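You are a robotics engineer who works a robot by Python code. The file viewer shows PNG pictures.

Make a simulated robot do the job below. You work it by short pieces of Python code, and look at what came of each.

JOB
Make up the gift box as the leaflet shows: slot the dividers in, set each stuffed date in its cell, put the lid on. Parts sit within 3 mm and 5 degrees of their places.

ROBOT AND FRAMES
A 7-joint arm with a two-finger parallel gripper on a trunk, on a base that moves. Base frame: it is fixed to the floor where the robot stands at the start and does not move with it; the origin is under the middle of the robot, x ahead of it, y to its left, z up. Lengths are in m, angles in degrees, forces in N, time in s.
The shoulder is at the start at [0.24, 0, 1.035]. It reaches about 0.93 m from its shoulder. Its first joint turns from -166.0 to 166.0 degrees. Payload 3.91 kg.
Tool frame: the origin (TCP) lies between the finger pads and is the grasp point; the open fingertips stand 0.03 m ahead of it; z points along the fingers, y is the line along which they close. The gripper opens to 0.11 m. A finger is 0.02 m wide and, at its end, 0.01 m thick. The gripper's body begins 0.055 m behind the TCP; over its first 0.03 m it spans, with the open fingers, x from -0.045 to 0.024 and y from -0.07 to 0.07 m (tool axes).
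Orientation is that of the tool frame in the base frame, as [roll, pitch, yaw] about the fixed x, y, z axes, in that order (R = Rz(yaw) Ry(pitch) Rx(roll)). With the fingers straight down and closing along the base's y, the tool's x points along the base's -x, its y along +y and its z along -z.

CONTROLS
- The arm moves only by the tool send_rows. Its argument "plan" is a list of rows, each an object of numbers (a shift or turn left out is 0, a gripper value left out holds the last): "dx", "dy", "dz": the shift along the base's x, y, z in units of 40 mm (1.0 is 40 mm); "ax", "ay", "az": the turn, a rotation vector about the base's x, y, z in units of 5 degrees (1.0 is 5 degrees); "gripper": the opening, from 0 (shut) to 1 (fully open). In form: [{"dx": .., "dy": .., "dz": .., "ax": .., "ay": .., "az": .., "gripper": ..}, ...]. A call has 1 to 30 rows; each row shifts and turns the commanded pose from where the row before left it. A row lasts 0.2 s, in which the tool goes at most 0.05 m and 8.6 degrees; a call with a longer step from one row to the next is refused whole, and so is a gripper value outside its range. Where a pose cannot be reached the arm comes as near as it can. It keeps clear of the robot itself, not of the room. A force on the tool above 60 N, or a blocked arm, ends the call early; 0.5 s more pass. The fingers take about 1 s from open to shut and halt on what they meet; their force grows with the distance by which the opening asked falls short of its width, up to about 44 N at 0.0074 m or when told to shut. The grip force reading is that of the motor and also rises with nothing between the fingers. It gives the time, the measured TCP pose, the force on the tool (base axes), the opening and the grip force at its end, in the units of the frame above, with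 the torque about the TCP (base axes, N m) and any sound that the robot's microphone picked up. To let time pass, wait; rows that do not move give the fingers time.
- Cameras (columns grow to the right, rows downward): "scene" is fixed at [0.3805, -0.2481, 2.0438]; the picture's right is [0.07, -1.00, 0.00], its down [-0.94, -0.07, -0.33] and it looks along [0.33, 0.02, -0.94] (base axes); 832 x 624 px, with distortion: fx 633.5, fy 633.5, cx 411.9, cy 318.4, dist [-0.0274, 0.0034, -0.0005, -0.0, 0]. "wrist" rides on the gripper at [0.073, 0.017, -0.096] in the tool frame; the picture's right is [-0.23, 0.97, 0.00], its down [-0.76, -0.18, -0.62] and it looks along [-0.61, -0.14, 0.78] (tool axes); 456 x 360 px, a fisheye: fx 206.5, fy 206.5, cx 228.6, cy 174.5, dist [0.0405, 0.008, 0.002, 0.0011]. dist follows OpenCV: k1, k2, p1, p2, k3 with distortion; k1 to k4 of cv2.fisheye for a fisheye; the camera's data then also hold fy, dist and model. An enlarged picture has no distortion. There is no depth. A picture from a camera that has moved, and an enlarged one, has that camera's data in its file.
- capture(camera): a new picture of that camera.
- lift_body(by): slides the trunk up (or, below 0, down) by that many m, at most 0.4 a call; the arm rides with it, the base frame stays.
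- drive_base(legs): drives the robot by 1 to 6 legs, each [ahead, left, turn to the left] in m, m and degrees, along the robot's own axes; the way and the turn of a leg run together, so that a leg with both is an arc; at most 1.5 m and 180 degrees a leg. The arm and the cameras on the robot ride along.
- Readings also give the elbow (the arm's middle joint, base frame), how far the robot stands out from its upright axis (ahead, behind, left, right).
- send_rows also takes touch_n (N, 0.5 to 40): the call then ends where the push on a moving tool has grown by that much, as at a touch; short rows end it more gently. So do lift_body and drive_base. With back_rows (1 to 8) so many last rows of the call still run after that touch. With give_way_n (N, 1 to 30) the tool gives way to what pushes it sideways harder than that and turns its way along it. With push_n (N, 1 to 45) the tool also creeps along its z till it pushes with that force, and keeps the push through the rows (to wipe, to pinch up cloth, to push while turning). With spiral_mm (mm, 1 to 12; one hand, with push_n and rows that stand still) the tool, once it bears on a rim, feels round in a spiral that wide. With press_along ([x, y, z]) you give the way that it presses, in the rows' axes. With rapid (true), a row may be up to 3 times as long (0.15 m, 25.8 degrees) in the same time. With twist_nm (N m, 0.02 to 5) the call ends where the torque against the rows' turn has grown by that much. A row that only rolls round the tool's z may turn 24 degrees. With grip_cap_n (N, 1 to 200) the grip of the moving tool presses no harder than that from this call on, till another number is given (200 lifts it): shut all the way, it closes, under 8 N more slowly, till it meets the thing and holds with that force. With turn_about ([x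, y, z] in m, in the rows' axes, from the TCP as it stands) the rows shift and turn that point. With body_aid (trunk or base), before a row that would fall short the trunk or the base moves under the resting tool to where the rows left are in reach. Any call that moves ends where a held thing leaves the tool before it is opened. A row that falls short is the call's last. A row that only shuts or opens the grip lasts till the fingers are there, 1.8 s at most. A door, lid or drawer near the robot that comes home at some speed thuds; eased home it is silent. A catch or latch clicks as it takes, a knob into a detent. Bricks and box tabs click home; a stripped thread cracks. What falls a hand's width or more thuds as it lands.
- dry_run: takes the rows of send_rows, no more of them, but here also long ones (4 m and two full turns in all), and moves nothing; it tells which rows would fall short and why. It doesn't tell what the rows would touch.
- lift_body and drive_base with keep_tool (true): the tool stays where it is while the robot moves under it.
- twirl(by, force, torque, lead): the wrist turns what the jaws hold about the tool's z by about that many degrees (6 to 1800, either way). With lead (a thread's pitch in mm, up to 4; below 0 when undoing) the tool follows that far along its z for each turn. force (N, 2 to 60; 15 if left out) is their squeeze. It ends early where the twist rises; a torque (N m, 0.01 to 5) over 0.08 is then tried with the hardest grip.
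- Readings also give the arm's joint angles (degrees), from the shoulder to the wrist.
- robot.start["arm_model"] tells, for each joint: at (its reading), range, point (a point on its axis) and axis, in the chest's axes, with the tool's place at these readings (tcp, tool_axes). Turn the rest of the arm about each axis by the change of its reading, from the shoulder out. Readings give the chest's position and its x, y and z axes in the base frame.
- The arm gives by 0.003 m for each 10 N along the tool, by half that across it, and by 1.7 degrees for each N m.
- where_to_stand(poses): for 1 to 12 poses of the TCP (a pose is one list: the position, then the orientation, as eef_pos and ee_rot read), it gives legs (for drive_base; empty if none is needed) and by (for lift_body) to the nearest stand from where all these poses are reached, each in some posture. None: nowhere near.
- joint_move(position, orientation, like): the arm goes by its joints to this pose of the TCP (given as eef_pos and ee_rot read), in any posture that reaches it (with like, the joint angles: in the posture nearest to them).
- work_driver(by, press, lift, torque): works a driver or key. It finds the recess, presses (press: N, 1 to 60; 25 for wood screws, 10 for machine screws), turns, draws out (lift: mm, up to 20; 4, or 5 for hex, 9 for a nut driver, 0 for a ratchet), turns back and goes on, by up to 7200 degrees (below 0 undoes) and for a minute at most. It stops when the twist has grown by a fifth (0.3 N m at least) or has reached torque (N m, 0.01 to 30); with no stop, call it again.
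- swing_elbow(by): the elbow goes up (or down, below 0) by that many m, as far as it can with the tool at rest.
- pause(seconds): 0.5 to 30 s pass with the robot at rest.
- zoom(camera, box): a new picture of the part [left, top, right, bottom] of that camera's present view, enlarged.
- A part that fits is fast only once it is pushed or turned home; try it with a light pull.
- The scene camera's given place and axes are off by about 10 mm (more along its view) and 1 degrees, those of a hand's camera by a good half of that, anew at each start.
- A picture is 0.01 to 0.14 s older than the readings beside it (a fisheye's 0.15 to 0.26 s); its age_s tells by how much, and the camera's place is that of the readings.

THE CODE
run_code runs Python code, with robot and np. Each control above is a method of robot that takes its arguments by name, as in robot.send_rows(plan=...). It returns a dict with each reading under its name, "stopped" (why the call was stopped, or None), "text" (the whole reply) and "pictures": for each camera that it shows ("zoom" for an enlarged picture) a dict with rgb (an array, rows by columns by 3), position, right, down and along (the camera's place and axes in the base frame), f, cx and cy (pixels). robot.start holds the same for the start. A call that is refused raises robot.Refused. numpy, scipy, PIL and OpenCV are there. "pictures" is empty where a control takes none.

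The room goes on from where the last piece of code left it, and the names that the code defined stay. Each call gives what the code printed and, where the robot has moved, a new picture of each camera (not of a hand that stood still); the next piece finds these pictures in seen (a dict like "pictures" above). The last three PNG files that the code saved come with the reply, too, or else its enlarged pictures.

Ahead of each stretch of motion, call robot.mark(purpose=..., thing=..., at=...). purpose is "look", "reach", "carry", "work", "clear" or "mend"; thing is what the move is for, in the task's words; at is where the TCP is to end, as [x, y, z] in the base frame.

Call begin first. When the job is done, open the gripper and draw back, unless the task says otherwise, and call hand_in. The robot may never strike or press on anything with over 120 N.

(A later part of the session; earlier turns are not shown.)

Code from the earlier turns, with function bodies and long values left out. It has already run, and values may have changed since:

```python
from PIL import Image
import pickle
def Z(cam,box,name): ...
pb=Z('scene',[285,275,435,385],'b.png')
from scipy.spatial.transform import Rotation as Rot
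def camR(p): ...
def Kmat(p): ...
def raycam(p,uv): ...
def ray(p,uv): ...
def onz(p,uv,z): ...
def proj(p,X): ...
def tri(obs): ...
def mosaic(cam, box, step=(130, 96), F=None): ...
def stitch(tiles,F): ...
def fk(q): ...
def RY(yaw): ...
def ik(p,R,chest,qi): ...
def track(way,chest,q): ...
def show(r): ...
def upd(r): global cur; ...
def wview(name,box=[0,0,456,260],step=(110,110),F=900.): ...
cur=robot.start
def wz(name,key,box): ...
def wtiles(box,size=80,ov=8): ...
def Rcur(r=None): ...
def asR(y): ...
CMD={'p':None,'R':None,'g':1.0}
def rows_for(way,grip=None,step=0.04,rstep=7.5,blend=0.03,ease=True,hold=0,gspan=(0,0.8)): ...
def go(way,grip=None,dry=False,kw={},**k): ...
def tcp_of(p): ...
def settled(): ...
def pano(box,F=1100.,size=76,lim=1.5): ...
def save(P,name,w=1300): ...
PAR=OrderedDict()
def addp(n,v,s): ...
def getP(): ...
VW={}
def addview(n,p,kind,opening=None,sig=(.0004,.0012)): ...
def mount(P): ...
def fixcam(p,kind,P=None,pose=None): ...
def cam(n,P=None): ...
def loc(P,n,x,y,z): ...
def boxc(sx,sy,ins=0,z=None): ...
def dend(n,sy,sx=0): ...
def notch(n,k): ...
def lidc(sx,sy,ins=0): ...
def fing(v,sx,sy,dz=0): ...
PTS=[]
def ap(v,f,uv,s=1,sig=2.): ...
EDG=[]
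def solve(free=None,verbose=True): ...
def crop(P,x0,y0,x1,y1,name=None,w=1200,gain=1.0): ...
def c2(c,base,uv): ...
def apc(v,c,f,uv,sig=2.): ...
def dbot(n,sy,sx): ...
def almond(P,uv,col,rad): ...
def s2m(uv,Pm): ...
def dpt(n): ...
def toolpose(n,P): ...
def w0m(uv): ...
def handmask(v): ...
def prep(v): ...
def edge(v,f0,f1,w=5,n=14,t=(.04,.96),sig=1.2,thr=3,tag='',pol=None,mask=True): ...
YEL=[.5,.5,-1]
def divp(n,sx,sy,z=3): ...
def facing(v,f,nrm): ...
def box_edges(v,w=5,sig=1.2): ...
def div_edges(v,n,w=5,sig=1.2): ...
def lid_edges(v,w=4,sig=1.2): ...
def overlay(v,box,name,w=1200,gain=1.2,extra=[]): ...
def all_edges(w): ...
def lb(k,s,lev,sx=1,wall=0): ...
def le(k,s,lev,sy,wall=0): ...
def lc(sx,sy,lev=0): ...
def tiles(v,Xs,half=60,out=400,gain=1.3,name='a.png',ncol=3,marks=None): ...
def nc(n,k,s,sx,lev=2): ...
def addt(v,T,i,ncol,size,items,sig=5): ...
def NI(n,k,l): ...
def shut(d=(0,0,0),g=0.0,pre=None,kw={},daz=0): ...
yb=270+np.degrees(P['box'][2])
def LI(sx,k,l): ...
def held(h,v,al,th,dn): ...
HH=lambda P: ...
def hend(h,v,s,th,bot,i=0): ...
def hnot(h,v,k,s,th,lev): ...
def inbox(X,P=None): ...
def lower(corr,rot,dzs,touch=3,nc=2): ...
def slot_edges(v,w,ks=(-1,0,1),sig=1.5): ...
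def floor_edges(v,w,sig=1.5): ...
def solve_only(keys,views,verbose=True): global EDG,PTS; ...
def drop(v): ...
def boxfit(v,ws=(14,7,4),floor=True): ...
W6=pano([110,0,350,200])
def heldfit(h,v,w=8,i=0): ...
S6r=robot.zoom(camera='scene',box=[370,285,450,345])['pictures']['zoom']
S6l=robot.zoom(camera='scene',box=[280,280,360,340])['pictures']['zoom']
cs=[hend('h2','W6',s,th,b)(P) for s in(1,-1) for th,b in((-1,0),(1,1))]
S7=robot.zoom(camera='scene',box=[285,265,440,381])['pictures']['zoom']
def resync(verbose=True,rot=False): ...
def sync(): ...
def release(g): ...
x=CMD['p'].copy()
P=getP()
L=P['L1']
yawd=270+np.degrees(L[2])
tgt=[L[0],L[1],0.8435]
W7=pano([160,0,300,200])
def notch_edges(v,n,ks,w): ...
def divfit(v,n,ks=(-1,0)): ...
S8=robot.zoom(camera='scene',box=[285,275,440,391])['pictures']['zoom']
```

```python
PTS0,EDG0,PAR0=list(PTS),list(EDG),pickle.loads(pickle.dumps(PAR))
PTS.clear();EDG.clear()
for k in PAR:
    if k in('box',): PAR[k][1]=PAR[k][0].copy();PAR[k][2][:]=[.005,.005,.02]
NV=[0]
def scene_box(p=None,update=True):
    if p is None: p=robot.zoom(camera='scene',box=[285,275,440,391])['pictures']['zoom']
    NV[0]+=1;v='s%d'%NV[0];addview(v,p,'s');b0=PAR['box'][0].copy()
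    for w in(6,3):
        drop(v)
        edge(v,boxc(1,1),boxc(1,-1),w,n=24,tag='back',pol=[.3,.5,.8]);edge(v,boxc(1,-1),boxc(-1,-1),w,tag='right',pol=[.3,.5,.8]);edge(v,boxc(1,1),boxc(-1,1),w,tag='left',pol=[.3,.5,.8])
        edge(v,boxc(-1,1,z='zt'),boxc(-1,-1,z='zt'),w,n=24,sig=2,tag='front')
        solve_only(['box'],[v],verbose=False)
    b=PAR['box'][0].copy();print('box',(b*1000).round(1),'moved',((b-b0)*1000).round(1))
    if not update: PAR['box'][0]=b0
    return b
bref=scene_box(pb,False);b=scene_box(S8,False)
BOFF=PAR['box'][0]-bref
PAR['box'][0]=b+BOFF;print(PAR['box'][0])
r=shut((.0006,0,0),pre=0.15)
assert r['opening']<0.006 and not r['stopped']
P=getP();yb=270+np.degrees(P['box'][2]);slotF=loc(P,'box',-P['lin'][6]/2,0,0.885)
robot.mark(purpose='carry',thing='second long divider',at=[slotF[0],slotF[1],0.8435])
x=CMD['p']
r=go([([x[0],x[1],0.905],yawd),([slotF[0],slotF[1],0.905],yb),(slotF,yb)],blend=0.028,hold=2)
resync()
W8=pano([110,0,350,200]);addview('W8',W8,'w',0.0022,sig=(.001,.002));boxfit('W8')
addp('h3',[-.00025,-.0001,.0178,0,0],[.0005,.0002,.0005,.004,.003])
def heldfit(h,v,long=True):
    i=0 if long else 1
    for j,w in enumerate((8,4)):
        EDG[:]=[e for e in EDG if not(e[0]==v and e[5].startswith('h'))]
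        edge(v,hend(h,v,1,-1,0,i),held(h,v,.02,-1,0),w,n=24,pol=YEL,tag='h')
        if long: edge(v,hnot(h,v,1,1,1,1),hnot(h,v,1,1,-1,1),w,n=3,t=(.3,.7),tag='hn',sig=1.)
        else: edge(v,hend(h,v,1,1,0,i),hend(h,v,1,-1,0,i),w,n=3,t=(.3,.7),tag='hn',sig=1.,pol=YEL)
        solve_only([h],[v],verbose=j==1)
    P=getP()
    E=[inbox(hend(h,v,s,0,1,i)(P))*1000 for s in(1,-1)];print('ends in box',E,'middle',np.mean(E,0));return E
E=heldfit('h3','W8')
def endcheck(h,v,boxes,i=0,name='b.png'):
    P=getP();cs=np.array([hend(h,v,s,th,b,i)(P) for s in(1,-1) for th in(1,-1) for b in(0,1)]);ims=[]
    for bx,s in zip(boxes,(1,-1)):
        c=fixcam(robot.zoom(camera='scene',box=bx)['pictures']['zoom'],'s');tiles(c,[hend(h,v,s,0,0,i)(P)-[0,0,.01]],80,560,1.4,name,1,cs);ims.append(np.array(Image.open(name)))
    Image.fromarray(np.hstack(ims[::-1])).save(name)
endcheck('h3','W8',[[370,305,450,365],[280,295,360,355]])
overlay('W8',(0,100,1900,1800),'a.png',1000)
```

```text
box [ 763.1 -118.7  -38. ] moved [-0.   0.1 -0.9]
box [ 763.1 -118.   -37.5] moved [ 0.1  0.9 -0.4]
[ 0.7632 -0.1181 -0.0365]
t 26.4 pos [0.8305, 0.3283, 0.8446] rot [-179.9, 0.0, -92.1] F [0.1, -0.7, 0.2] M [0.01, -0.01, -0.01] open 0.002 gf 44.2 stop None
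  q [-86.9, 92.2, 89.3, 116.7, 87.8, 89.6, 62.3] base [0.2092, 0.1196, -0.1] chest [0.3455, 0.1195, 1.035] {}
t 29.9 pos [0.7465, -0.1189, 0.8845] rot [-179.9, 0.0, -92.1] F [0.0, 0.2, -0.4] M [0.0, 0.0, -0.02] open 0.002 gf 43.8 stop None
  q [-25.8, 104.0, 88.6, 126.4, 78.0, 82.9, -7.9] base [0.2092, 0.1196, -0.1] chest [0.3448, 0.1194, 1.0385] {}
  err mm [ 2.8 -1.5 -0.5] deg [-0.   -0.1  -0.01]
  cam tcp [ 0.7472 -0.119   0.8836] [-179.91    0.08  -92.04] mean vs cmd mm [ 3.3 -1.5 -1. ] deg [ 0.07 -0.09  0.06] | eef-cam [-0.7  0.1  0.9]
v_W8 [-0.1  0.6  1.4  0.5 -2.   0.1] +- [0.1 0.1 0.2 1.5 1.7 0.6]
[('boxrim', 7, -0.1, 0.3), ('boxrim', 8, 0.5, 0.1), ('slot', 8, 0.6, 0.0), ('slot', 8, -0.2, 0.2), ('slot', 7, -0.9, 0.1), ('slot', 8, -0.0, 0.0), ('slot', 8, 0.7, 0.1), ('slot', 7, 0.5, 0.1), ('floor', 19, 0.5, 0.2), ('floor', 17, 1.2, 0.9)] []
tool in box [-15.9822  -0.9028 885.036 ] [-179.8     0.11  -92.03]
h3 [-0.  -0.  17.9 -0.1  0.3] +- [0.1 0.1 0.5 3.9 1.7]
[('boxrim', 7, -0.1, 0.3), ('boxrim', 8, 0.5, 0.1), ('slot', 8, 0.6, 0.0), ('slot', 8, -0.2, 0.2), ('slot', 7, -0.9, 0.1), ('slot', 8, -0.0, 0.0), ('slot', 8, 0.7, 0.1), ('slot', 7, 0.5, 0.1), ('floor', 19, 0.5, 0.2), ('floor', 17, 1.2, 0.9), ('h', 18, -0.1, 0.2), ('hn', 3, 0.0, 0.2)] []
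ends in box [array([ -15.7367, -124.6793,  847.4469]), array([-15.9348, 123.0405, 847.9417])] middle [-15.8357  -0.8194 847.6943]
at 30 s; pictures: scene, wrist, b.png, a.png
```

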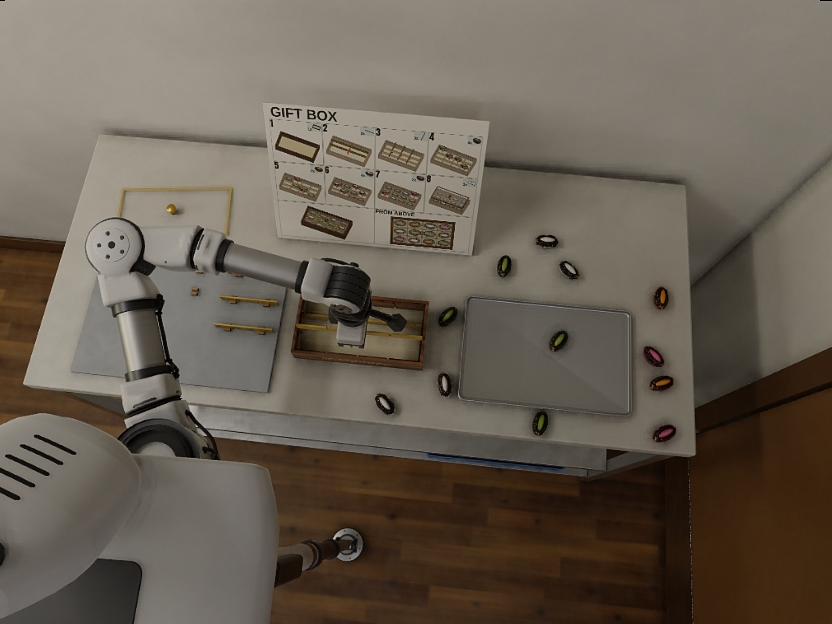

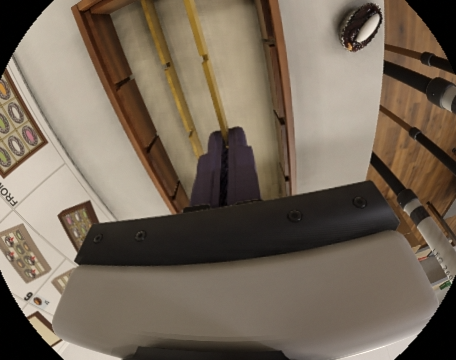

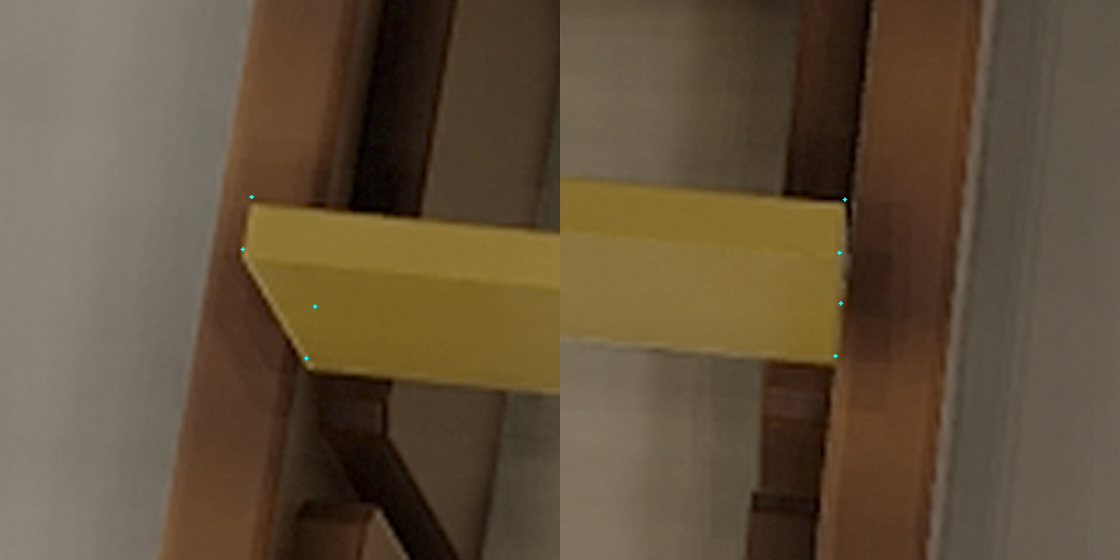

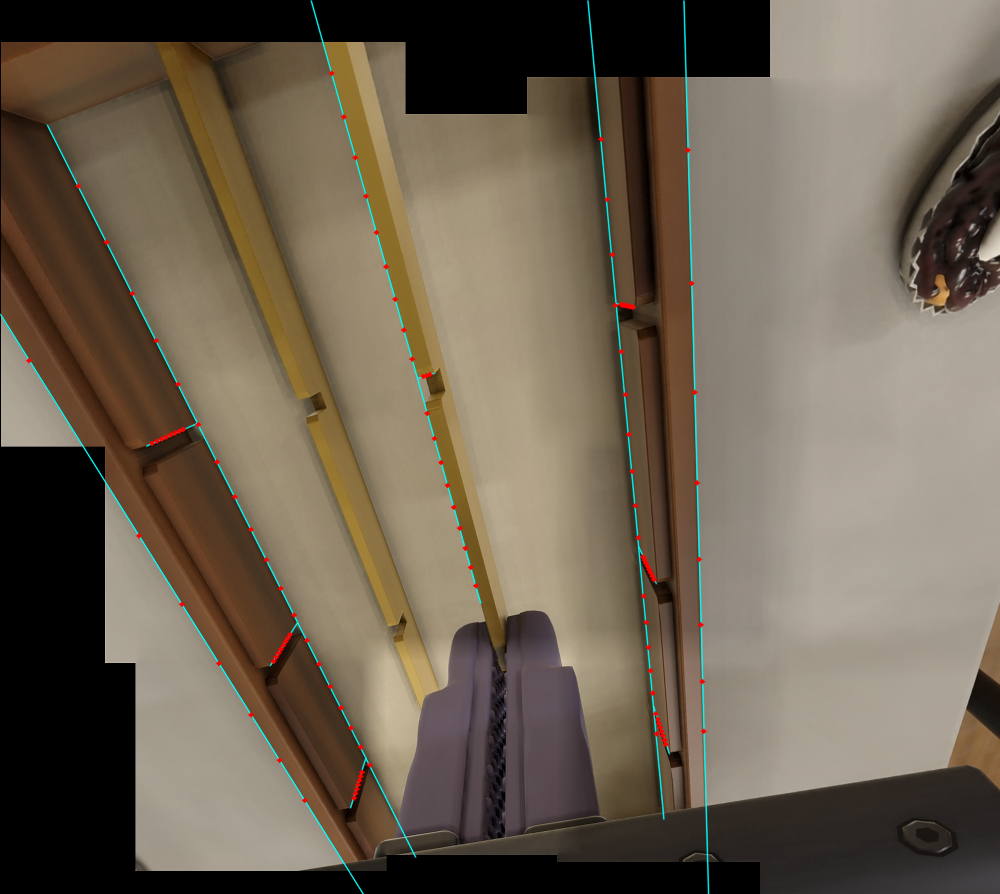

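```python
print(robot.dry_run(plan=[dict(dx=-3.4/40,dy=1/40,dz=-3/40),dict(dz=-1)])['text'])
def nudge(d,n=2,hold=2,kw={}):
    rows=[dict(dx=d[0]/40/n,dy=d[1]/40/n,dz=d[2]/40/n) for _ in range(n)]+[dict(dx=0.)]*hold
    r=upd(robot.send_rows(plan=rows,**kw));CMD['p']=CMD['p']+np.array(d)/1000;resync();return r
r=nudge((-3.4,1.0,-3.0))
W9=pano([110,0,350,200]);addview('W9',W9,'w',0.0022,sig=(.001,.002));boxfit('W9')
E=heldfit('h3','W9')
endcheck('h3','W9',[[370,305,450,365],[280,295,360,355]])
```

```text
every row is in reach
t 30.8 pos [0.7427, -0.1178, 0.8808] rot [-179.9, 0.0, -92.1] F [0.2, 0.0, 0.3] M [0.0, -0.01, -0.01] open 0.002 gf 44.6 stop None
  q [-25.8, 104.0, 88.8, 127.2, 78.2, 82.7, -8.6] base [0.2092, 0.1196, -0.1] chest [0.3448, 0.1195, 1.0385] {}
  cam tcp [ 0.743  -0.1172  0.8827] [-179.92    0.12  -92.08] mean vs cmd mm [-0.7  0.6  1. ] deg [ 0.12 -0.09  0.01] | eef-cam [-0.3 -0.6 -1.9]
v_W9 [-0.5 -0.5 -0.6 -0.8 -1.3 -0.9] +- [0.1 0.1 0.2 1.6 1.8 0.6]
[('boxrim', 6, -0.4, 0.1), ('boxrim', 8, 0.3, 0.1), ('slot', 8, 0.6, 0.0), ('slot', 8, -0.3, 0.1), ('slot', 6, -1.0, 0.0), ('slot', 8, -0.1, 0.0), ('slot', 8, 0.6, 0.0), ('slot', 6, 0.4, 0.1), ('floor', 20, 0.7, 0.1), ('floor', 17, 0.9, 1.0)] []
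tool in box [-20.6877  -0.2368 882.0526] [-179.84    0.08  -92.13]
h3 [-0.  -0.  17.9 -0.1  0.2] +- [0.1 0.1 0.5 3.9 1.7]
[('boxrim', 6, -0.4, 0.1), ('boxrim', 8, 0.3, 0.1), ('slot', 8, 0.6, 0.0), ('slot', 8, -0.3, 0.1), ('slot', 6, -1.0, 0.0), ('slot', 8, -0.1, 0.0), ('slot', 8, 0.6, 0.0), ('slot', 6, 0.4, 0.1), ('floor', 20, 0.7, 0.1), ('floor', 17, 0.9, 1.0), ('h', 18, -0.1, 0.2), ('hn', 3, 0.0, 0.2)] []
ends in box [array([ -20.6747, -124.0205,  844.531 ]), array([-20.4581, 123.6996, 844.8973])] middle [-20.5664  -0.1605 844.7142]
at 31 s; pictures: scene, wrist, b.png
```

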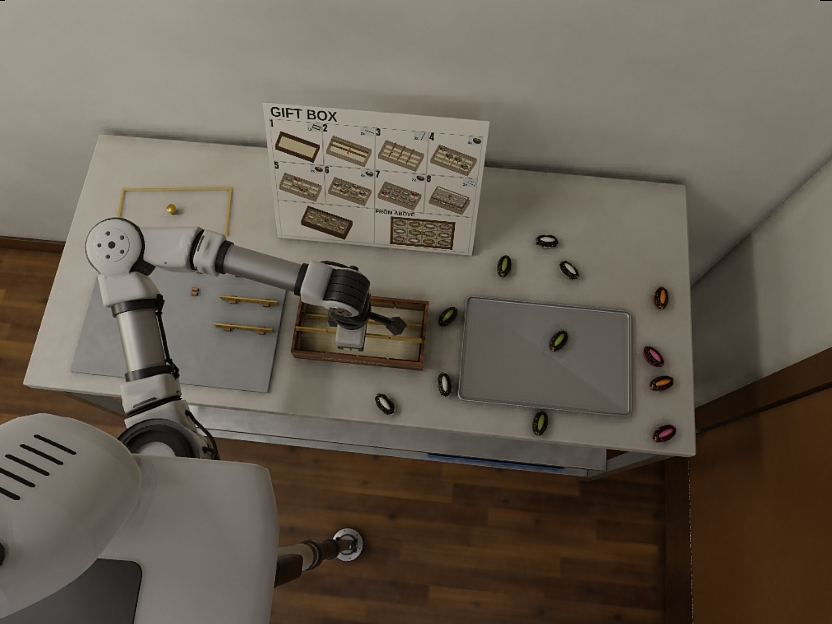

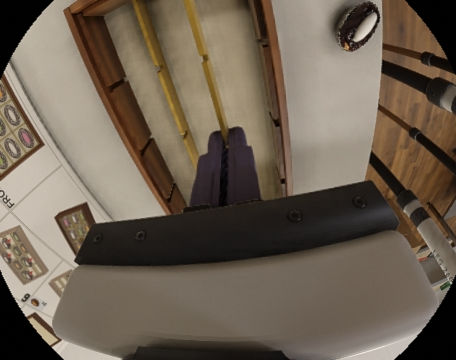

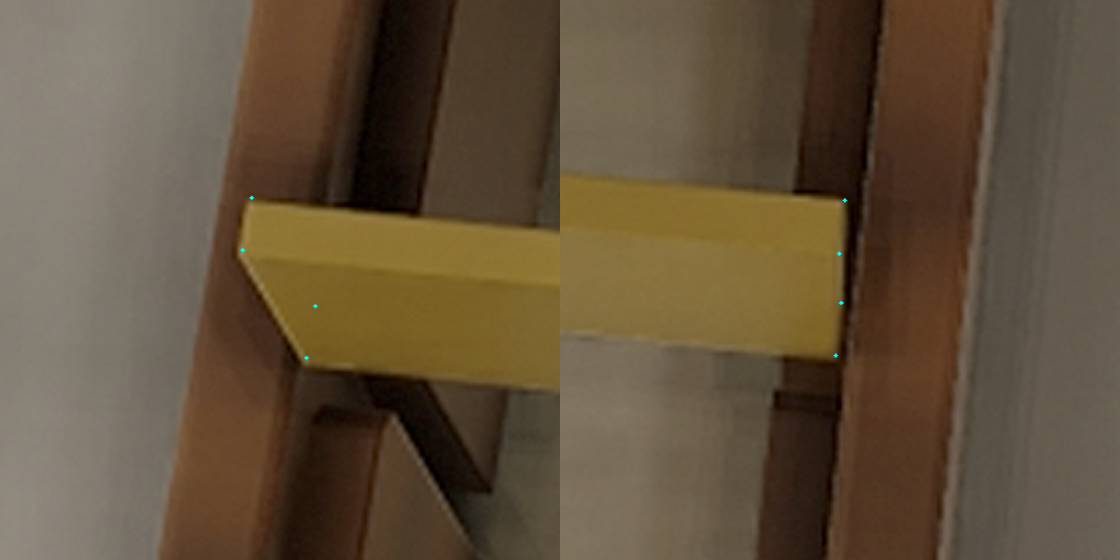

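```python
r=lower((0.9,0.1),(0,0,0),[0.8,0.9]+[1.1]*7+[4.5]*5+[1.3]*7)
S7=robot.zoom(camera='scene',box=[285,265,440,381])['pictures']['zoom'];save(S7,'b.png')
```

```text
t 32.3 pos [0.7419, -0.1154, 0.8792] rot [-179.9, 0.4, -92.1] F [-0.5, 0.0, 1.0] M [0.19, -0.04, -0.01] open 0.002 gf 44.0 stop stopped in row 5: the force on the tool changed by as much as was asked; the commanded pose now lies on the row's line, as far along as the tool got
  q [-25.9, 103.9, 89.2, 127.2, 78.4, 82.7, -8.6] base [0.2092, 0.1196, -0.1] chest [0.3448, 0.1195, 1.0385] {}
  cam tcp [ 0.7431 -0.1153  0.8794] [-179.9     0.37  -92.04] mean vs cmd mm [-1.2  2.  38.4] deg [ 0.36 -0.12  0.06] | eef-cam [-1.2 -0.1 -0.2]
at 32 s; pictures: scene, wrist, b.png
```

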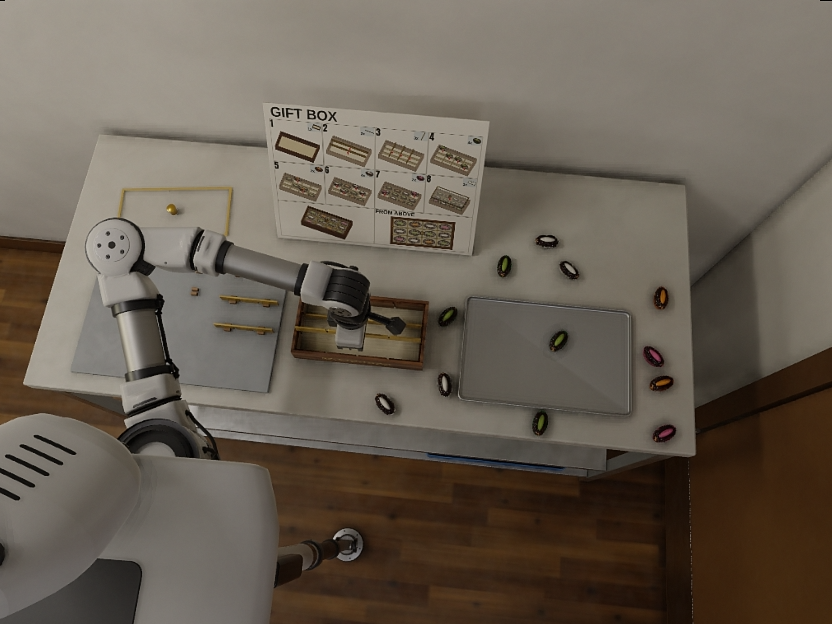

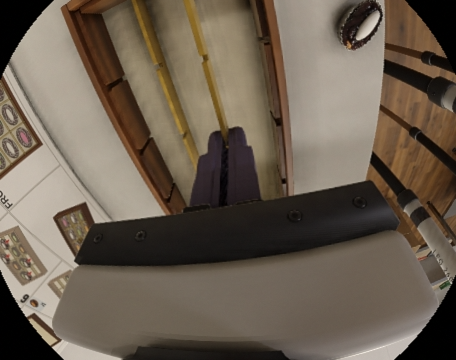

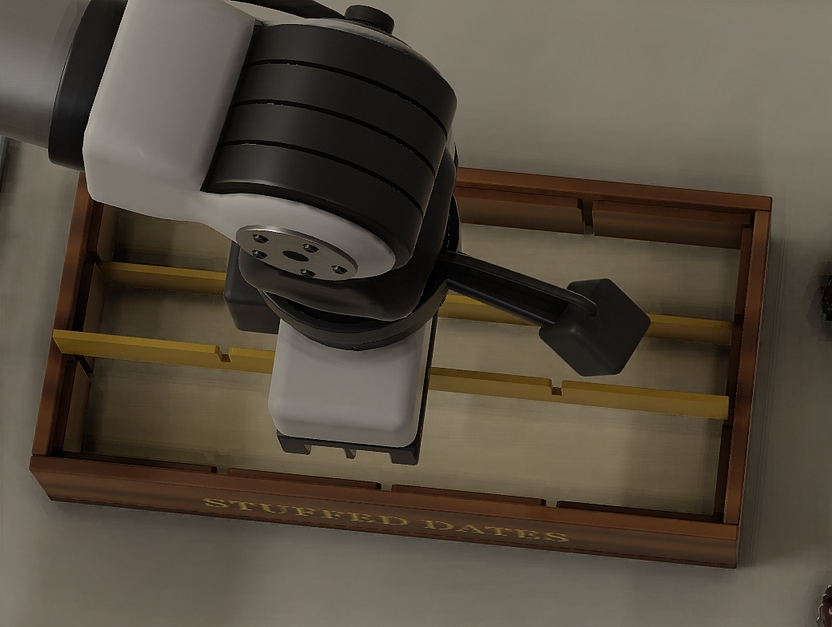

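```python
W10=pano([110,0,350,200]);addview('W10',W10,'w',0.0022,sig=(.001,.002));boxfit('W10')
E=heldfit('h3','W10')
endcheck('h3','W10',[[370,305,450,365],[280,295,360,355]])
```

```text
v_W10 [ 0.1 -1.   0.4 -0.6 -1.8 -0.3] +- [0.1 0.1 0.2 1.6 1.8 0.6]
[('boxrim', 5, -0.3, 0.1), ('boxrim', 8, 0.3, 0.1), ('slot', 8, 0.5, 0.1), ('slot', 8, -0.4, 0.2), ('slot', 6, -1.1, 0.1), ('slot', 8, -0.2, 0.0), ('slot', 8, 0.5, 0.1), ('slot', 6, 1.5, 1.5), ('floor', 20, 0.6, 0.2), ('floor', 17, 1.0, 1.0)] []
tool in box [-20.0334   1.1065 879.7546] [-179.79    0.34  -92.05]
h3 [-0.  -0.  17.9 -0.1  0.2] +- [0.1 0.1 0.5 3.9 1.7]
[('boxrim', 5, -0.3, 0.1), ('boxrim', 8, 0.3, 0.1), ('slot', 8, 0.5, 0.1), ('slot', 8, -0.4, 0.2), ('slot', 6, -1.1, 0.1), ('slot', 8, -0.2, 0.0), ('slot', 8, 0.5, 0.1), ('slot', 6, 1.5, 1.5), ('floor', 20, 0.6, 0.2), ('floor', 17, 1.0, 1.0), ('h', 18, -0.1, 0.2), ('hn', 3, 0.0, 0.2)] []
ends in box [array([ -19.7964, -122.5091,  841.6889]), array([-19.9419, 125.2069, 843.1669])] middle [-19.8691   1.3489 842.4279]
at 32 s; pictures: b.png
```

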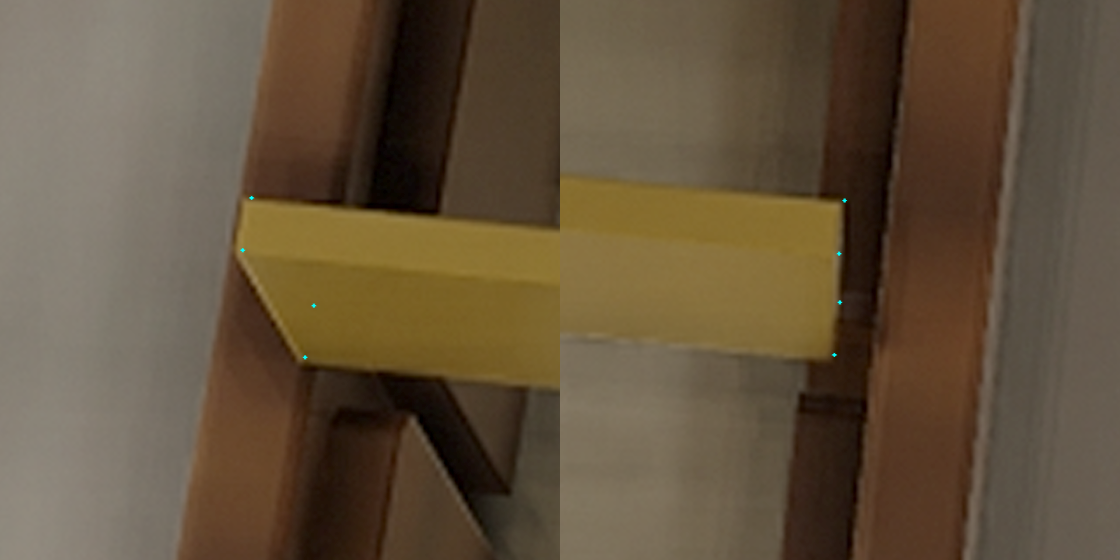

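```python
r=lower((0.4,-1.5),(0,0,0),[0,0,0]+[1.1]*7+[4.5]*5+[1.3]*7)
S7=robot.zoom(camera='scene',box=[285,265,440,381])['pictures']['zoom'];save(S7,'b.png')
```

```text
t 37.1 pos [0.7447, -0.1176, 0.8435] rot [-179.8, 0.1, -92.1] F [-0.5, -0.1, 0.3] M [0.01, 0.03, -0.01] open 0.002 gf 43.7 stop stopped in row 21: the force on the tool changed by as much as was asked; the commanded pose now lies on the row's line, as far along as the tool got
  q [-24.9, 101.6, 94.0, 127.5, 83.1, 79.9, -9.5] base [0.2092, 0.1196, -0.1] chest [0.3448, 0.1195, 1.0384] {}
  cam tcp [ 0.7455 -0.1188  0.845 ] [-179.91    0.12  -92.11] mean vs cmd mm [ 2.2 -1.4  4.4] deg [ 0.12 -0.09 -0.02] | eef-cam [-0.8  1.2 -1.5]
at 37 s; pictures: scene, wrist, b.png
```

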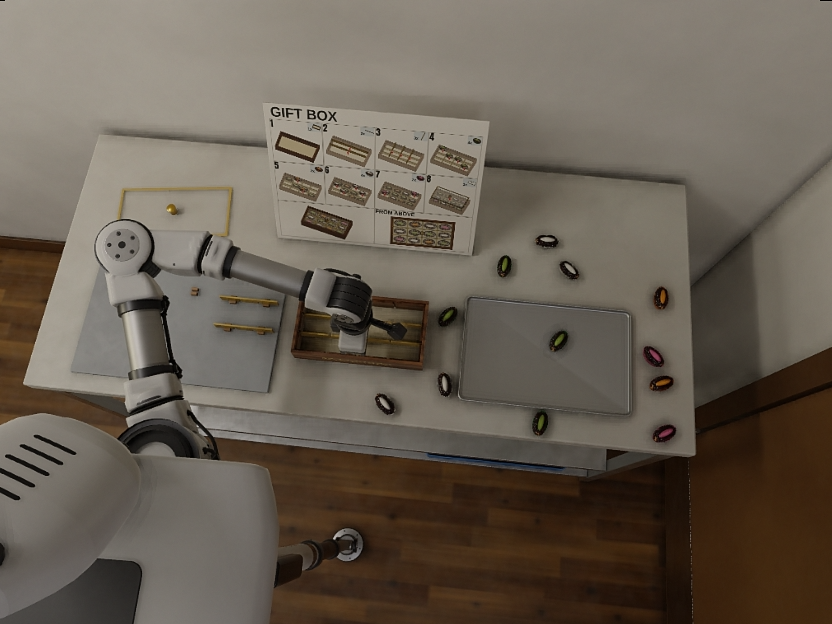

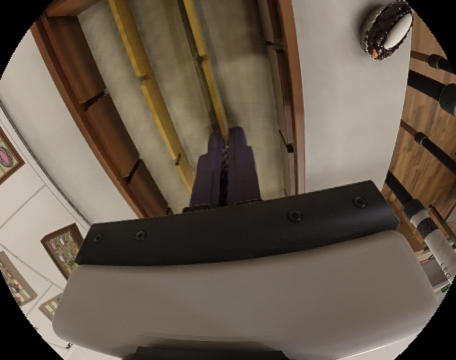

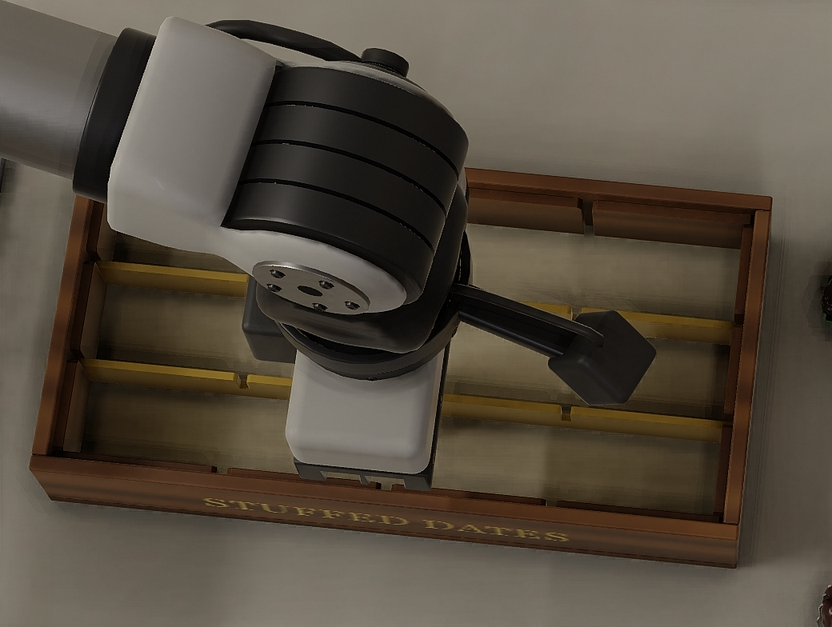

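```python
x=CMD['p'].copy()
robot.mark(purpose='clear',thing='second long divider',at=[x[0],x[1],0.895])
release(0.22)
def reach_short(n,label,yaw_from):
    global yawd
    x=CMD['p'].copy();P=getP();L=P[n];yawd=270+np.degrees(L[2]);tgt=[L[0],L[1],0.8435]
    robot.mark(purpose='reach',thing=label,at=tgt)
    r=go([([x[0],x[1],0.897],yaw_from),([L[0],L[1],0.895],yawd),(tgt,yawd)],blend=0.026,hold=1)
    resync();v='g'+n
    addview(v,pano([160,0,300,200]),'w',0.024,sig=(.001,.002))
    for i,w in enumerate((16,8,4)):
        drop(v);div_edges(v,n,w);edge(v,divp(n,1,-1),divp(n,-1,-1),w,n=3,t=(.3,.7),tag='end',sig=1.,pol=YEL);solve_only(['v_'+v],[v],verbose=i==2)
    P=getP();x,R=toolpose(v,P);d=dend(n,0)(P)-x;print('divider top middle from tcp (base)',d*1000,'in tool',R.T@d*1000)
    overlay(v,(0,0,VW[v]['p']['rgb'].shape[1],VW[v]['p']['rgb'].shape[0]),'a.png',900)
    S=robot.zoom(camera='scene',box=[285,275,440,391])['pictures']['zoom'];save(S,'b.png')
    PAR['box'][0]=scene_box(S,False)+BOFF;print(PAR['box'][0])
    return d,R.T@d
d,dt=reach_short('S1','first short divider',yb)
```

```text
t 37.8 pos [0.741, -0.1182, 0.8446] rot [-179.8, 0.1, -92.1] F [1.2, 0.2, -0.4] M [0.04, 0.01, 0.01] open 0.024 gf 0.1 stop None
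  q [-24.9, 101.6, 94.0, 127.7, 83.2, 79.9, -9.6] base [0.2092, 0.1196, -0.1] chest [0.3448, 0.1195, 1.0384] {}
t 40.4 pos [0.7496, 0.1234, 0.8423] rot [-179.8, 0.1, -92.1] F [-0.4, -0.6, 0.3] M [-0.01, -0.01, -0.01] open 0.024 gf 0.0 stop None
  q [-71.3, 96.7, 90.5, 141.4, 86.3, 84.5, 22.2] base [0.2092, 0.1196, -0.1] chest [0.3448, 0.1195, 1.0388] {}
  err mm [-2.6  1.3 -1.2] deg [ 0.09 -0.2   0.02]
  cam tcp [0.7494 0.1233 0.8444] [-179.98    0.03  -92.11] mean vs cmd mm [-2.7  1.3  0.1] deg [ 0.03 -0.02  0.01] | eef-cam [ 0.2  0.1 -2.1]
v_gS1 [ 0.4 -0.4  0.  -0.1 -0.   0.4] +- [0.2 0.1 1.  2.  2.  1.6]
[('S1top', 15, -0.0, 0.3), ('end', 3, 0.0, 0.1)] []
divider top middle from tcp (base) [  2.3898  -0.8198 -17.7987] in tool [ 0.7411 -2.4127 17.7991]
box [ 763.2 -118.2  -37. ] moved [ 0.1 -0.  -0.5]
[ 0.7632 -0.1183 -0.0361]
at 40 s; pictures: scene, wrist, a.png, b.png
```

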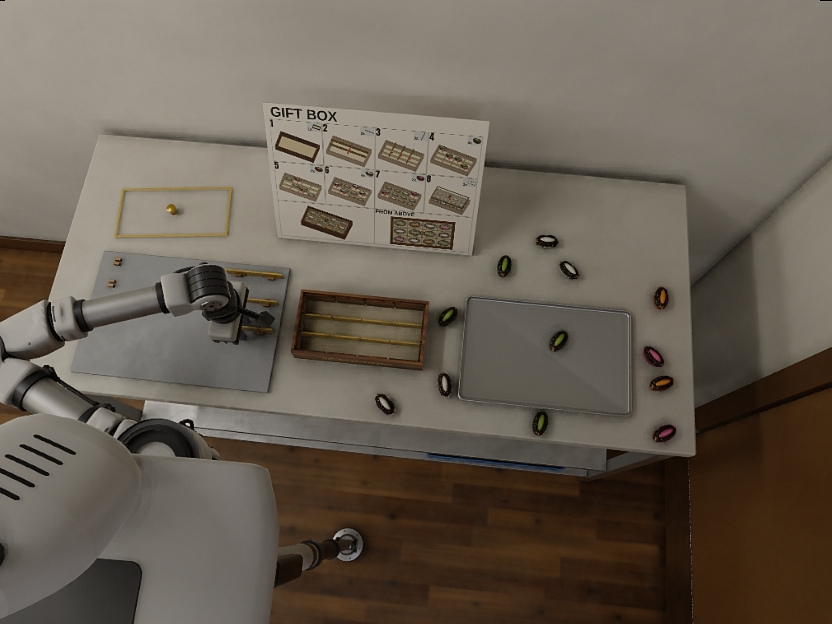

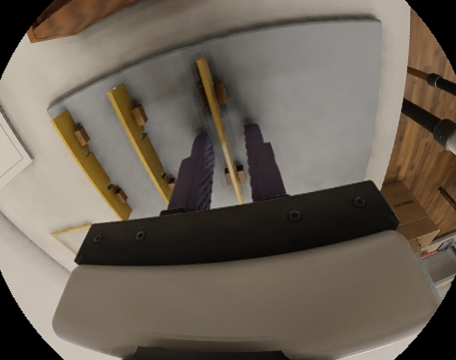

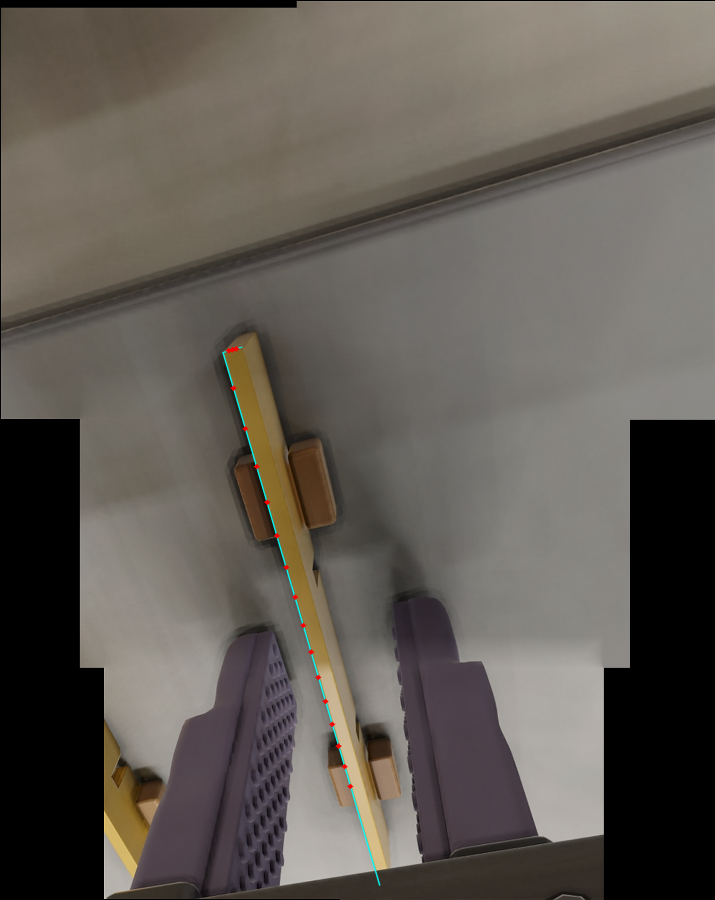

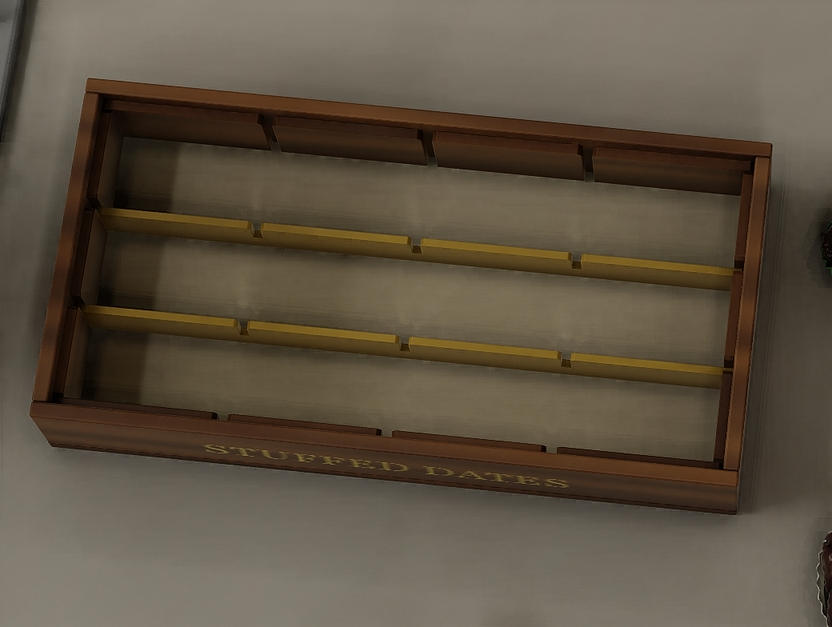

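```python
def vsync(v):
    x,R=toolpose(v,getP());print('  vision tcp',x,'vs cmd',((x-CMD['p'])*1000).round(1));CMD['p']=x.copy()
def carry_short(n,k,label,d,dt,A=1):
    global Rtilt,Rlevel,hv
    vsync('g'+n)
    r=shut((d[0],0,0),pre=0.15)
    assert r['opening']<0.006 and not r['stopped']
    P=getP();yb2=180+np.degrees(P['box'][2]);Rlevel=asR(yb2)
    ey=Rot.from_euler('z',P['box'][2]).apply([0,1,0]);Rtilt=Rot.from_rotvec(np.radians(3*A)*ey)*Rlevel
    h='h'+n;addp(h,[dt[0],0,dt[2],0,0],[.0005,.0002,.0005,.004,.003])
    bot=np.array([dt[0],0,dt[2]+HH(P)])
    tg=loc(P,'box',-.0015*A,k*P['lin'][5],0.8425+.0045+.00315)-Rtilt.apply(bot)
    robot.mark(purpose='carry',thing=label,at=[tg[0],tg[1],0.8445])
    x=CMD['p']
    go([([x[0],x[1],0.905],yawd),([tg[0],tg[1],0.907],Rtilt),(tg,Rtilt)],blend=0.026,hold=2)
    hv='h'+n+'a';return hover_short(hv,h,k)
def end_edges(v,w):
    # floor edges of the end liners and the long dividers help in views across the box
    for sy in(1,-1): edge(v,lc(1,sy),lc(-1,sy),w,n=16,sig=1.5,tag='floorend',thr=3)
def ldv(kx,sx,y,z=0): return lambda P:loc(P,'box',kx*P['lin'][6]/2+sx*P['div'][2]/2,y,P['lin'][3]+HH(P))
def hover_short(v,h,k):
    p=robot.capture(camera='wrist')['pictures']['wrist'];print('cam tcp',tcp_of(p)[0],'cmd',CMD['p'])
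    addview(v,pano([90,0,380,200]),'w',0.0022,sig=(.001,.002))
    return v
v=carry_short('S1',-1,'first short divider',d,dt)
boxfit(v);E=heldfit('hS1',v,False)
overlay(v,(0,300,2400,1900),'a.png',1300)
endcheck('hS1',v,[[350,335,430,395],[355,275,435,335]],1)
```

```text
vision tcp [0.7498 0.1229 0.8445] vs cmd [ 0.3 -0.4  0.9]
t 41.5 pos [0.7528, 0.1233, 0.8433] rot [-179.8, 0.1, -92.1] F [0.2, 0.1, 0.1] M [0.01, -0.01, -0.02] open 0.0019 gf 44.3 stop None
  q [-71.1, 96.7, 90.6, 141.0, 86.3, 84.5, 22.5] base [0.2092, 0.1196, -0.1] chest [0.3448, 0.1195, 1.0387] {}
t 45.1 pos [0.7621, -0.1795, 0.887] rot [-179.9, -2.9, 178.0] F [-0.2, -1.1, 0.3] M [-0.05, 0.04, 0.0] open 0.0019 gf 43.8 stop None
  q [-15.3, 96.7, 86.2, 114.7, 79.5, 90.2, 82.3] base [0.2092, 0.1196, -0.1] chest [0.3448, 0.1195, 1.0388] {}
  err mm [-0.1 -0.3 -0.3] deg [-0.1  -0.1   0.07]
cam tcp [ 0.7634 -0.1803  0.887 ] cmd [ 0.7622 -0.1792  0.8873]
v_hS1a [-0.8 -0.7  0.6  0.2  1.  -1.8] +- [0.1 0.2 0.2 1.2 1.4 0.7]
[('boxrim', 12, -0.2, 0.8), ('boxrim', 10, -1.5, 0.5), ('boxrim', 8, -0.0, 0.8), ('slot', 7, -0.4, 0.1), ('slot', 7, -0.7, 0.0), ('slot', 6, 3.1, 0.9), ('slot', 6, 1.5, 1.9), ('floor', 16, 0.9, 0.2)] []
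tool in box [  1.6841 -62.6595 887.5653] [179.93  -3.02 177.87]
hS1 [ 1.1 -0.1 17.7  0.2 -1.2] +- [0.1 0.1 0.5 4.  2.4]
[('boxrim', 12, -0.2, 0.8), ('boxrim', 10, -1.5, 0.5), ('boxrim', 8, -0.0, 0.8), ('slot', 7, -0.4, 0.1), ('slot', 7, -0.7, 0.0), ('slot', 6, 3.1, 0.9), ('slot', 6, 1.5, 1.9), ('floor', 16, 0.9, 0.2), ('h', 24, 0.1, 0.4), ('hn', 3, 0.0, 0.1)] []
ends in box [array([-61.6174, -62.7249, 853.6996]), array([ 58.7948, -62.7017, 847.3162])] middle [ -1.4113 -62.7133 850.5079]
at 45 s; pictures: scene, wrist, a.png, b.png
```

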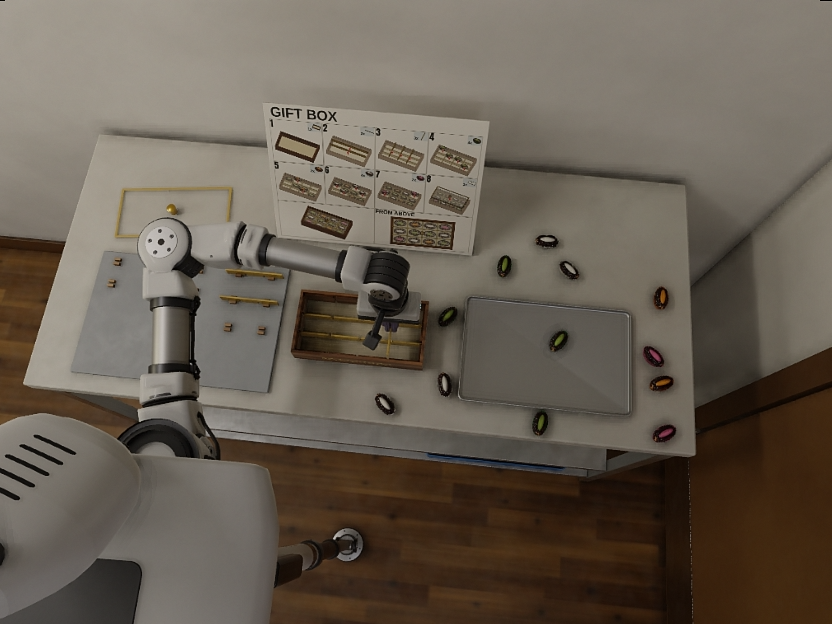

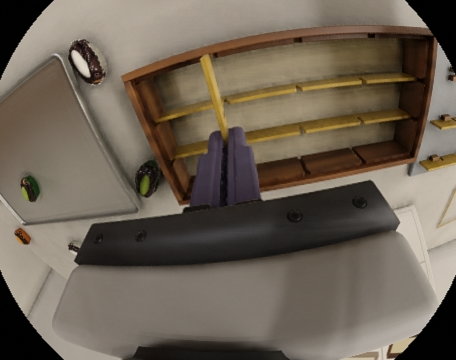

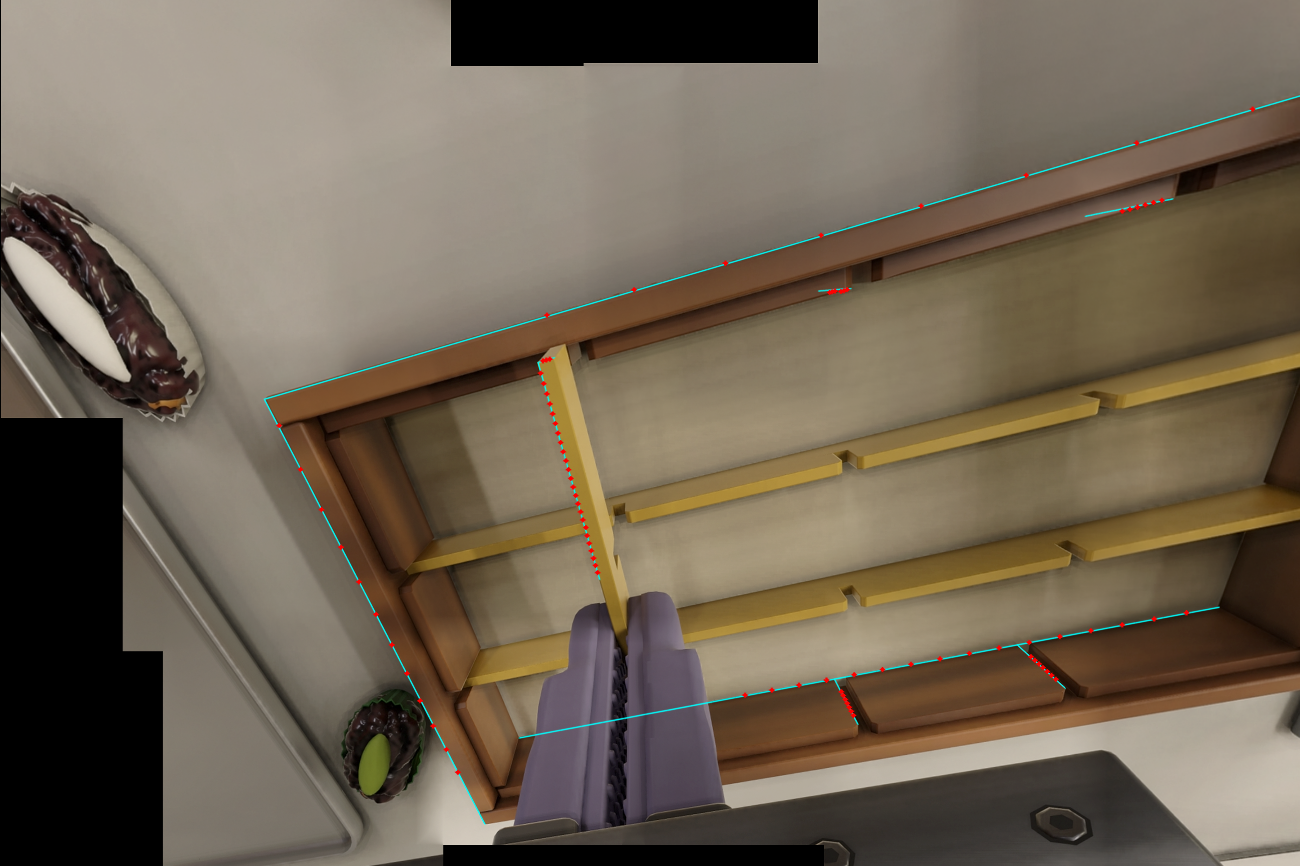

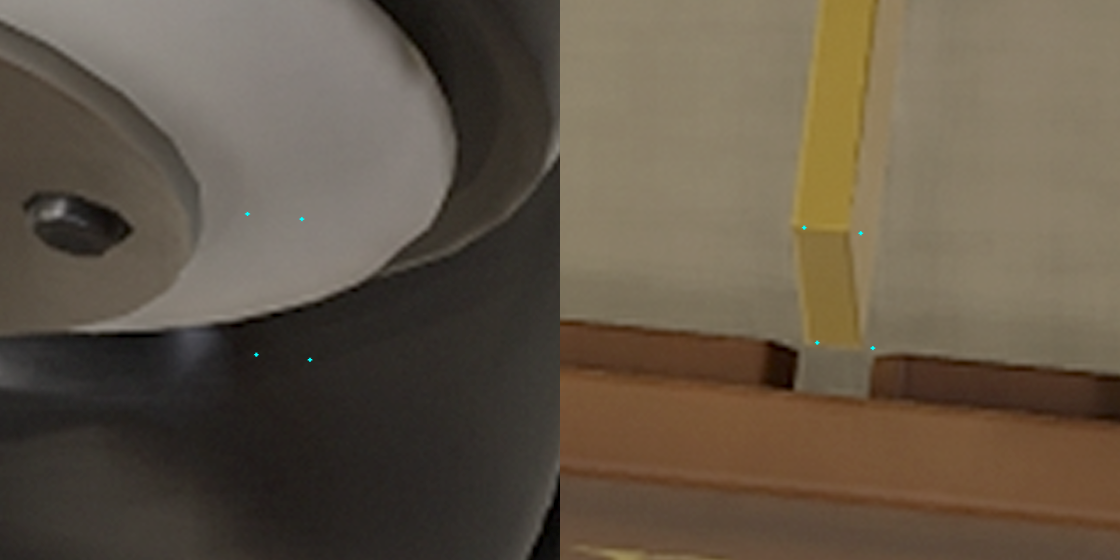

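```python
def slot_edges(v,w,ks=(-1,0,1),sig=1.5):
    for sx in(1,-1):
        for k in ks:
            for s in(1,-1):
                P=getP();c=cam(v);A,B=lb(k,s,0,sx)(P),lb(k,s,1,sx)(P)
                if (inbox(A)[0]-inbox(c['position'])[0])*sx<0.025: continue
                if np.linalg.norm(proj(c,A)-proj(c,B))<25: continue
                away=(inbox(c['position'])[1]-inbox(A)[1])*s>0
                if away: edge(v,lb(k,s,0,sx),lb(k,s,1,sx),w,n=8,t=(.3,.9),sig=sig,tag='slot',thr=2)
def insert_short(E,k,A=1,yfix=0.0):
    P=getP();Rb=Rot.from_euler('z',P['box'][2]);m=np.mean(E,0);zA=min(E[0][2],E[1][2])
    cx=-1.5*A-m[0];cy=k*P['lin'][5]*1000-m[1]+yfix
    if abs(cx)<.5: cx=0
    d1=zA-839.0;st=[]
    st+=[(cx/2,cy/2,-d1/4,0)]*2+[(0,0,-d1/4,0)]*2
    st+=[(1.2*A,0,0,0)]*2
    st+=[(.2*A,0,-1.5,0)]*3
    st+=[(-2.9/4*A,0,-1.5,-.75*A)]*4
    st+=[(0,0,-1.6,0)]*4+[(0,0,-3.8,0)]*4+[(0,0,-1.3,0)]*5
    rows=[]
    for a,b,c,t in st:
        d=Rb.apply([a,b,c])/40;w=Rb.apply([0,t,0])/5
        rows.append(dict(dx=d[0],dy=d[1],dz=d[2],ax=w[0],ay=w[1]))
    r=upd(robot.send_rows(plan=rows,touch_n=5))
    n=len(rows)
    if r['stopped']: n=int(r['stopped'].split('row ')[1].split(':')[0])
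    print('rows done',n,'of',len(rows))
    CMD['p']=CMD['p']+np.sum([[q['dx'],q['dy'],q['dz']] for q in rows[:n]],0)*.04
    CMD['R']=Rot.from_rotvec(np.radians(np.sum([[q['ax'],q['ay'],0] for q in rows[:n]],0)*5))*CMD['R']
    p=robot.capture(camera='wrist')['pictures']['wrist'];x=tcp_of(p)[0];print('cam tcp',x,'cmd',CMD['p'])
    if r['stopped']: CMD['p'][2]=(x[2]+r['eef_pos'][2])/2
    S=robot.zoom(camera='scene',box=[285,275,440,391])['pictures']['zoom'];save(S,'b.png')
    return r
r=insert_short(E,-1,1,-0.4)
```

```text
t 50.9 pos [0.7613, -0.1777, 0.8426] rot [-179.9, 0.2, 178.0] F [0.8, 0.2, -0.1] M [0.03, 0.03, 0.02] open 0.0019 gf 44.0 stop stopped in row 26: the force on the tool changed by as much as was asked; the commanded pose now lies on the row's line, as far along as the tool got
  q [-15.4, 94.7, 91.5, 117.4, 86.6, 86.5, 80.2] base [0.2092, 0.1196, -0.1] chest [0.3448, 0.1195, 1.0387] {}
rows done 26 of 26
cam tcp [ 0.7614 -0.1783  0.8432] cmd [ 0.7624 -0.1778  0.8404]
at 51 s; pictures: scene, wrist, b.png
```

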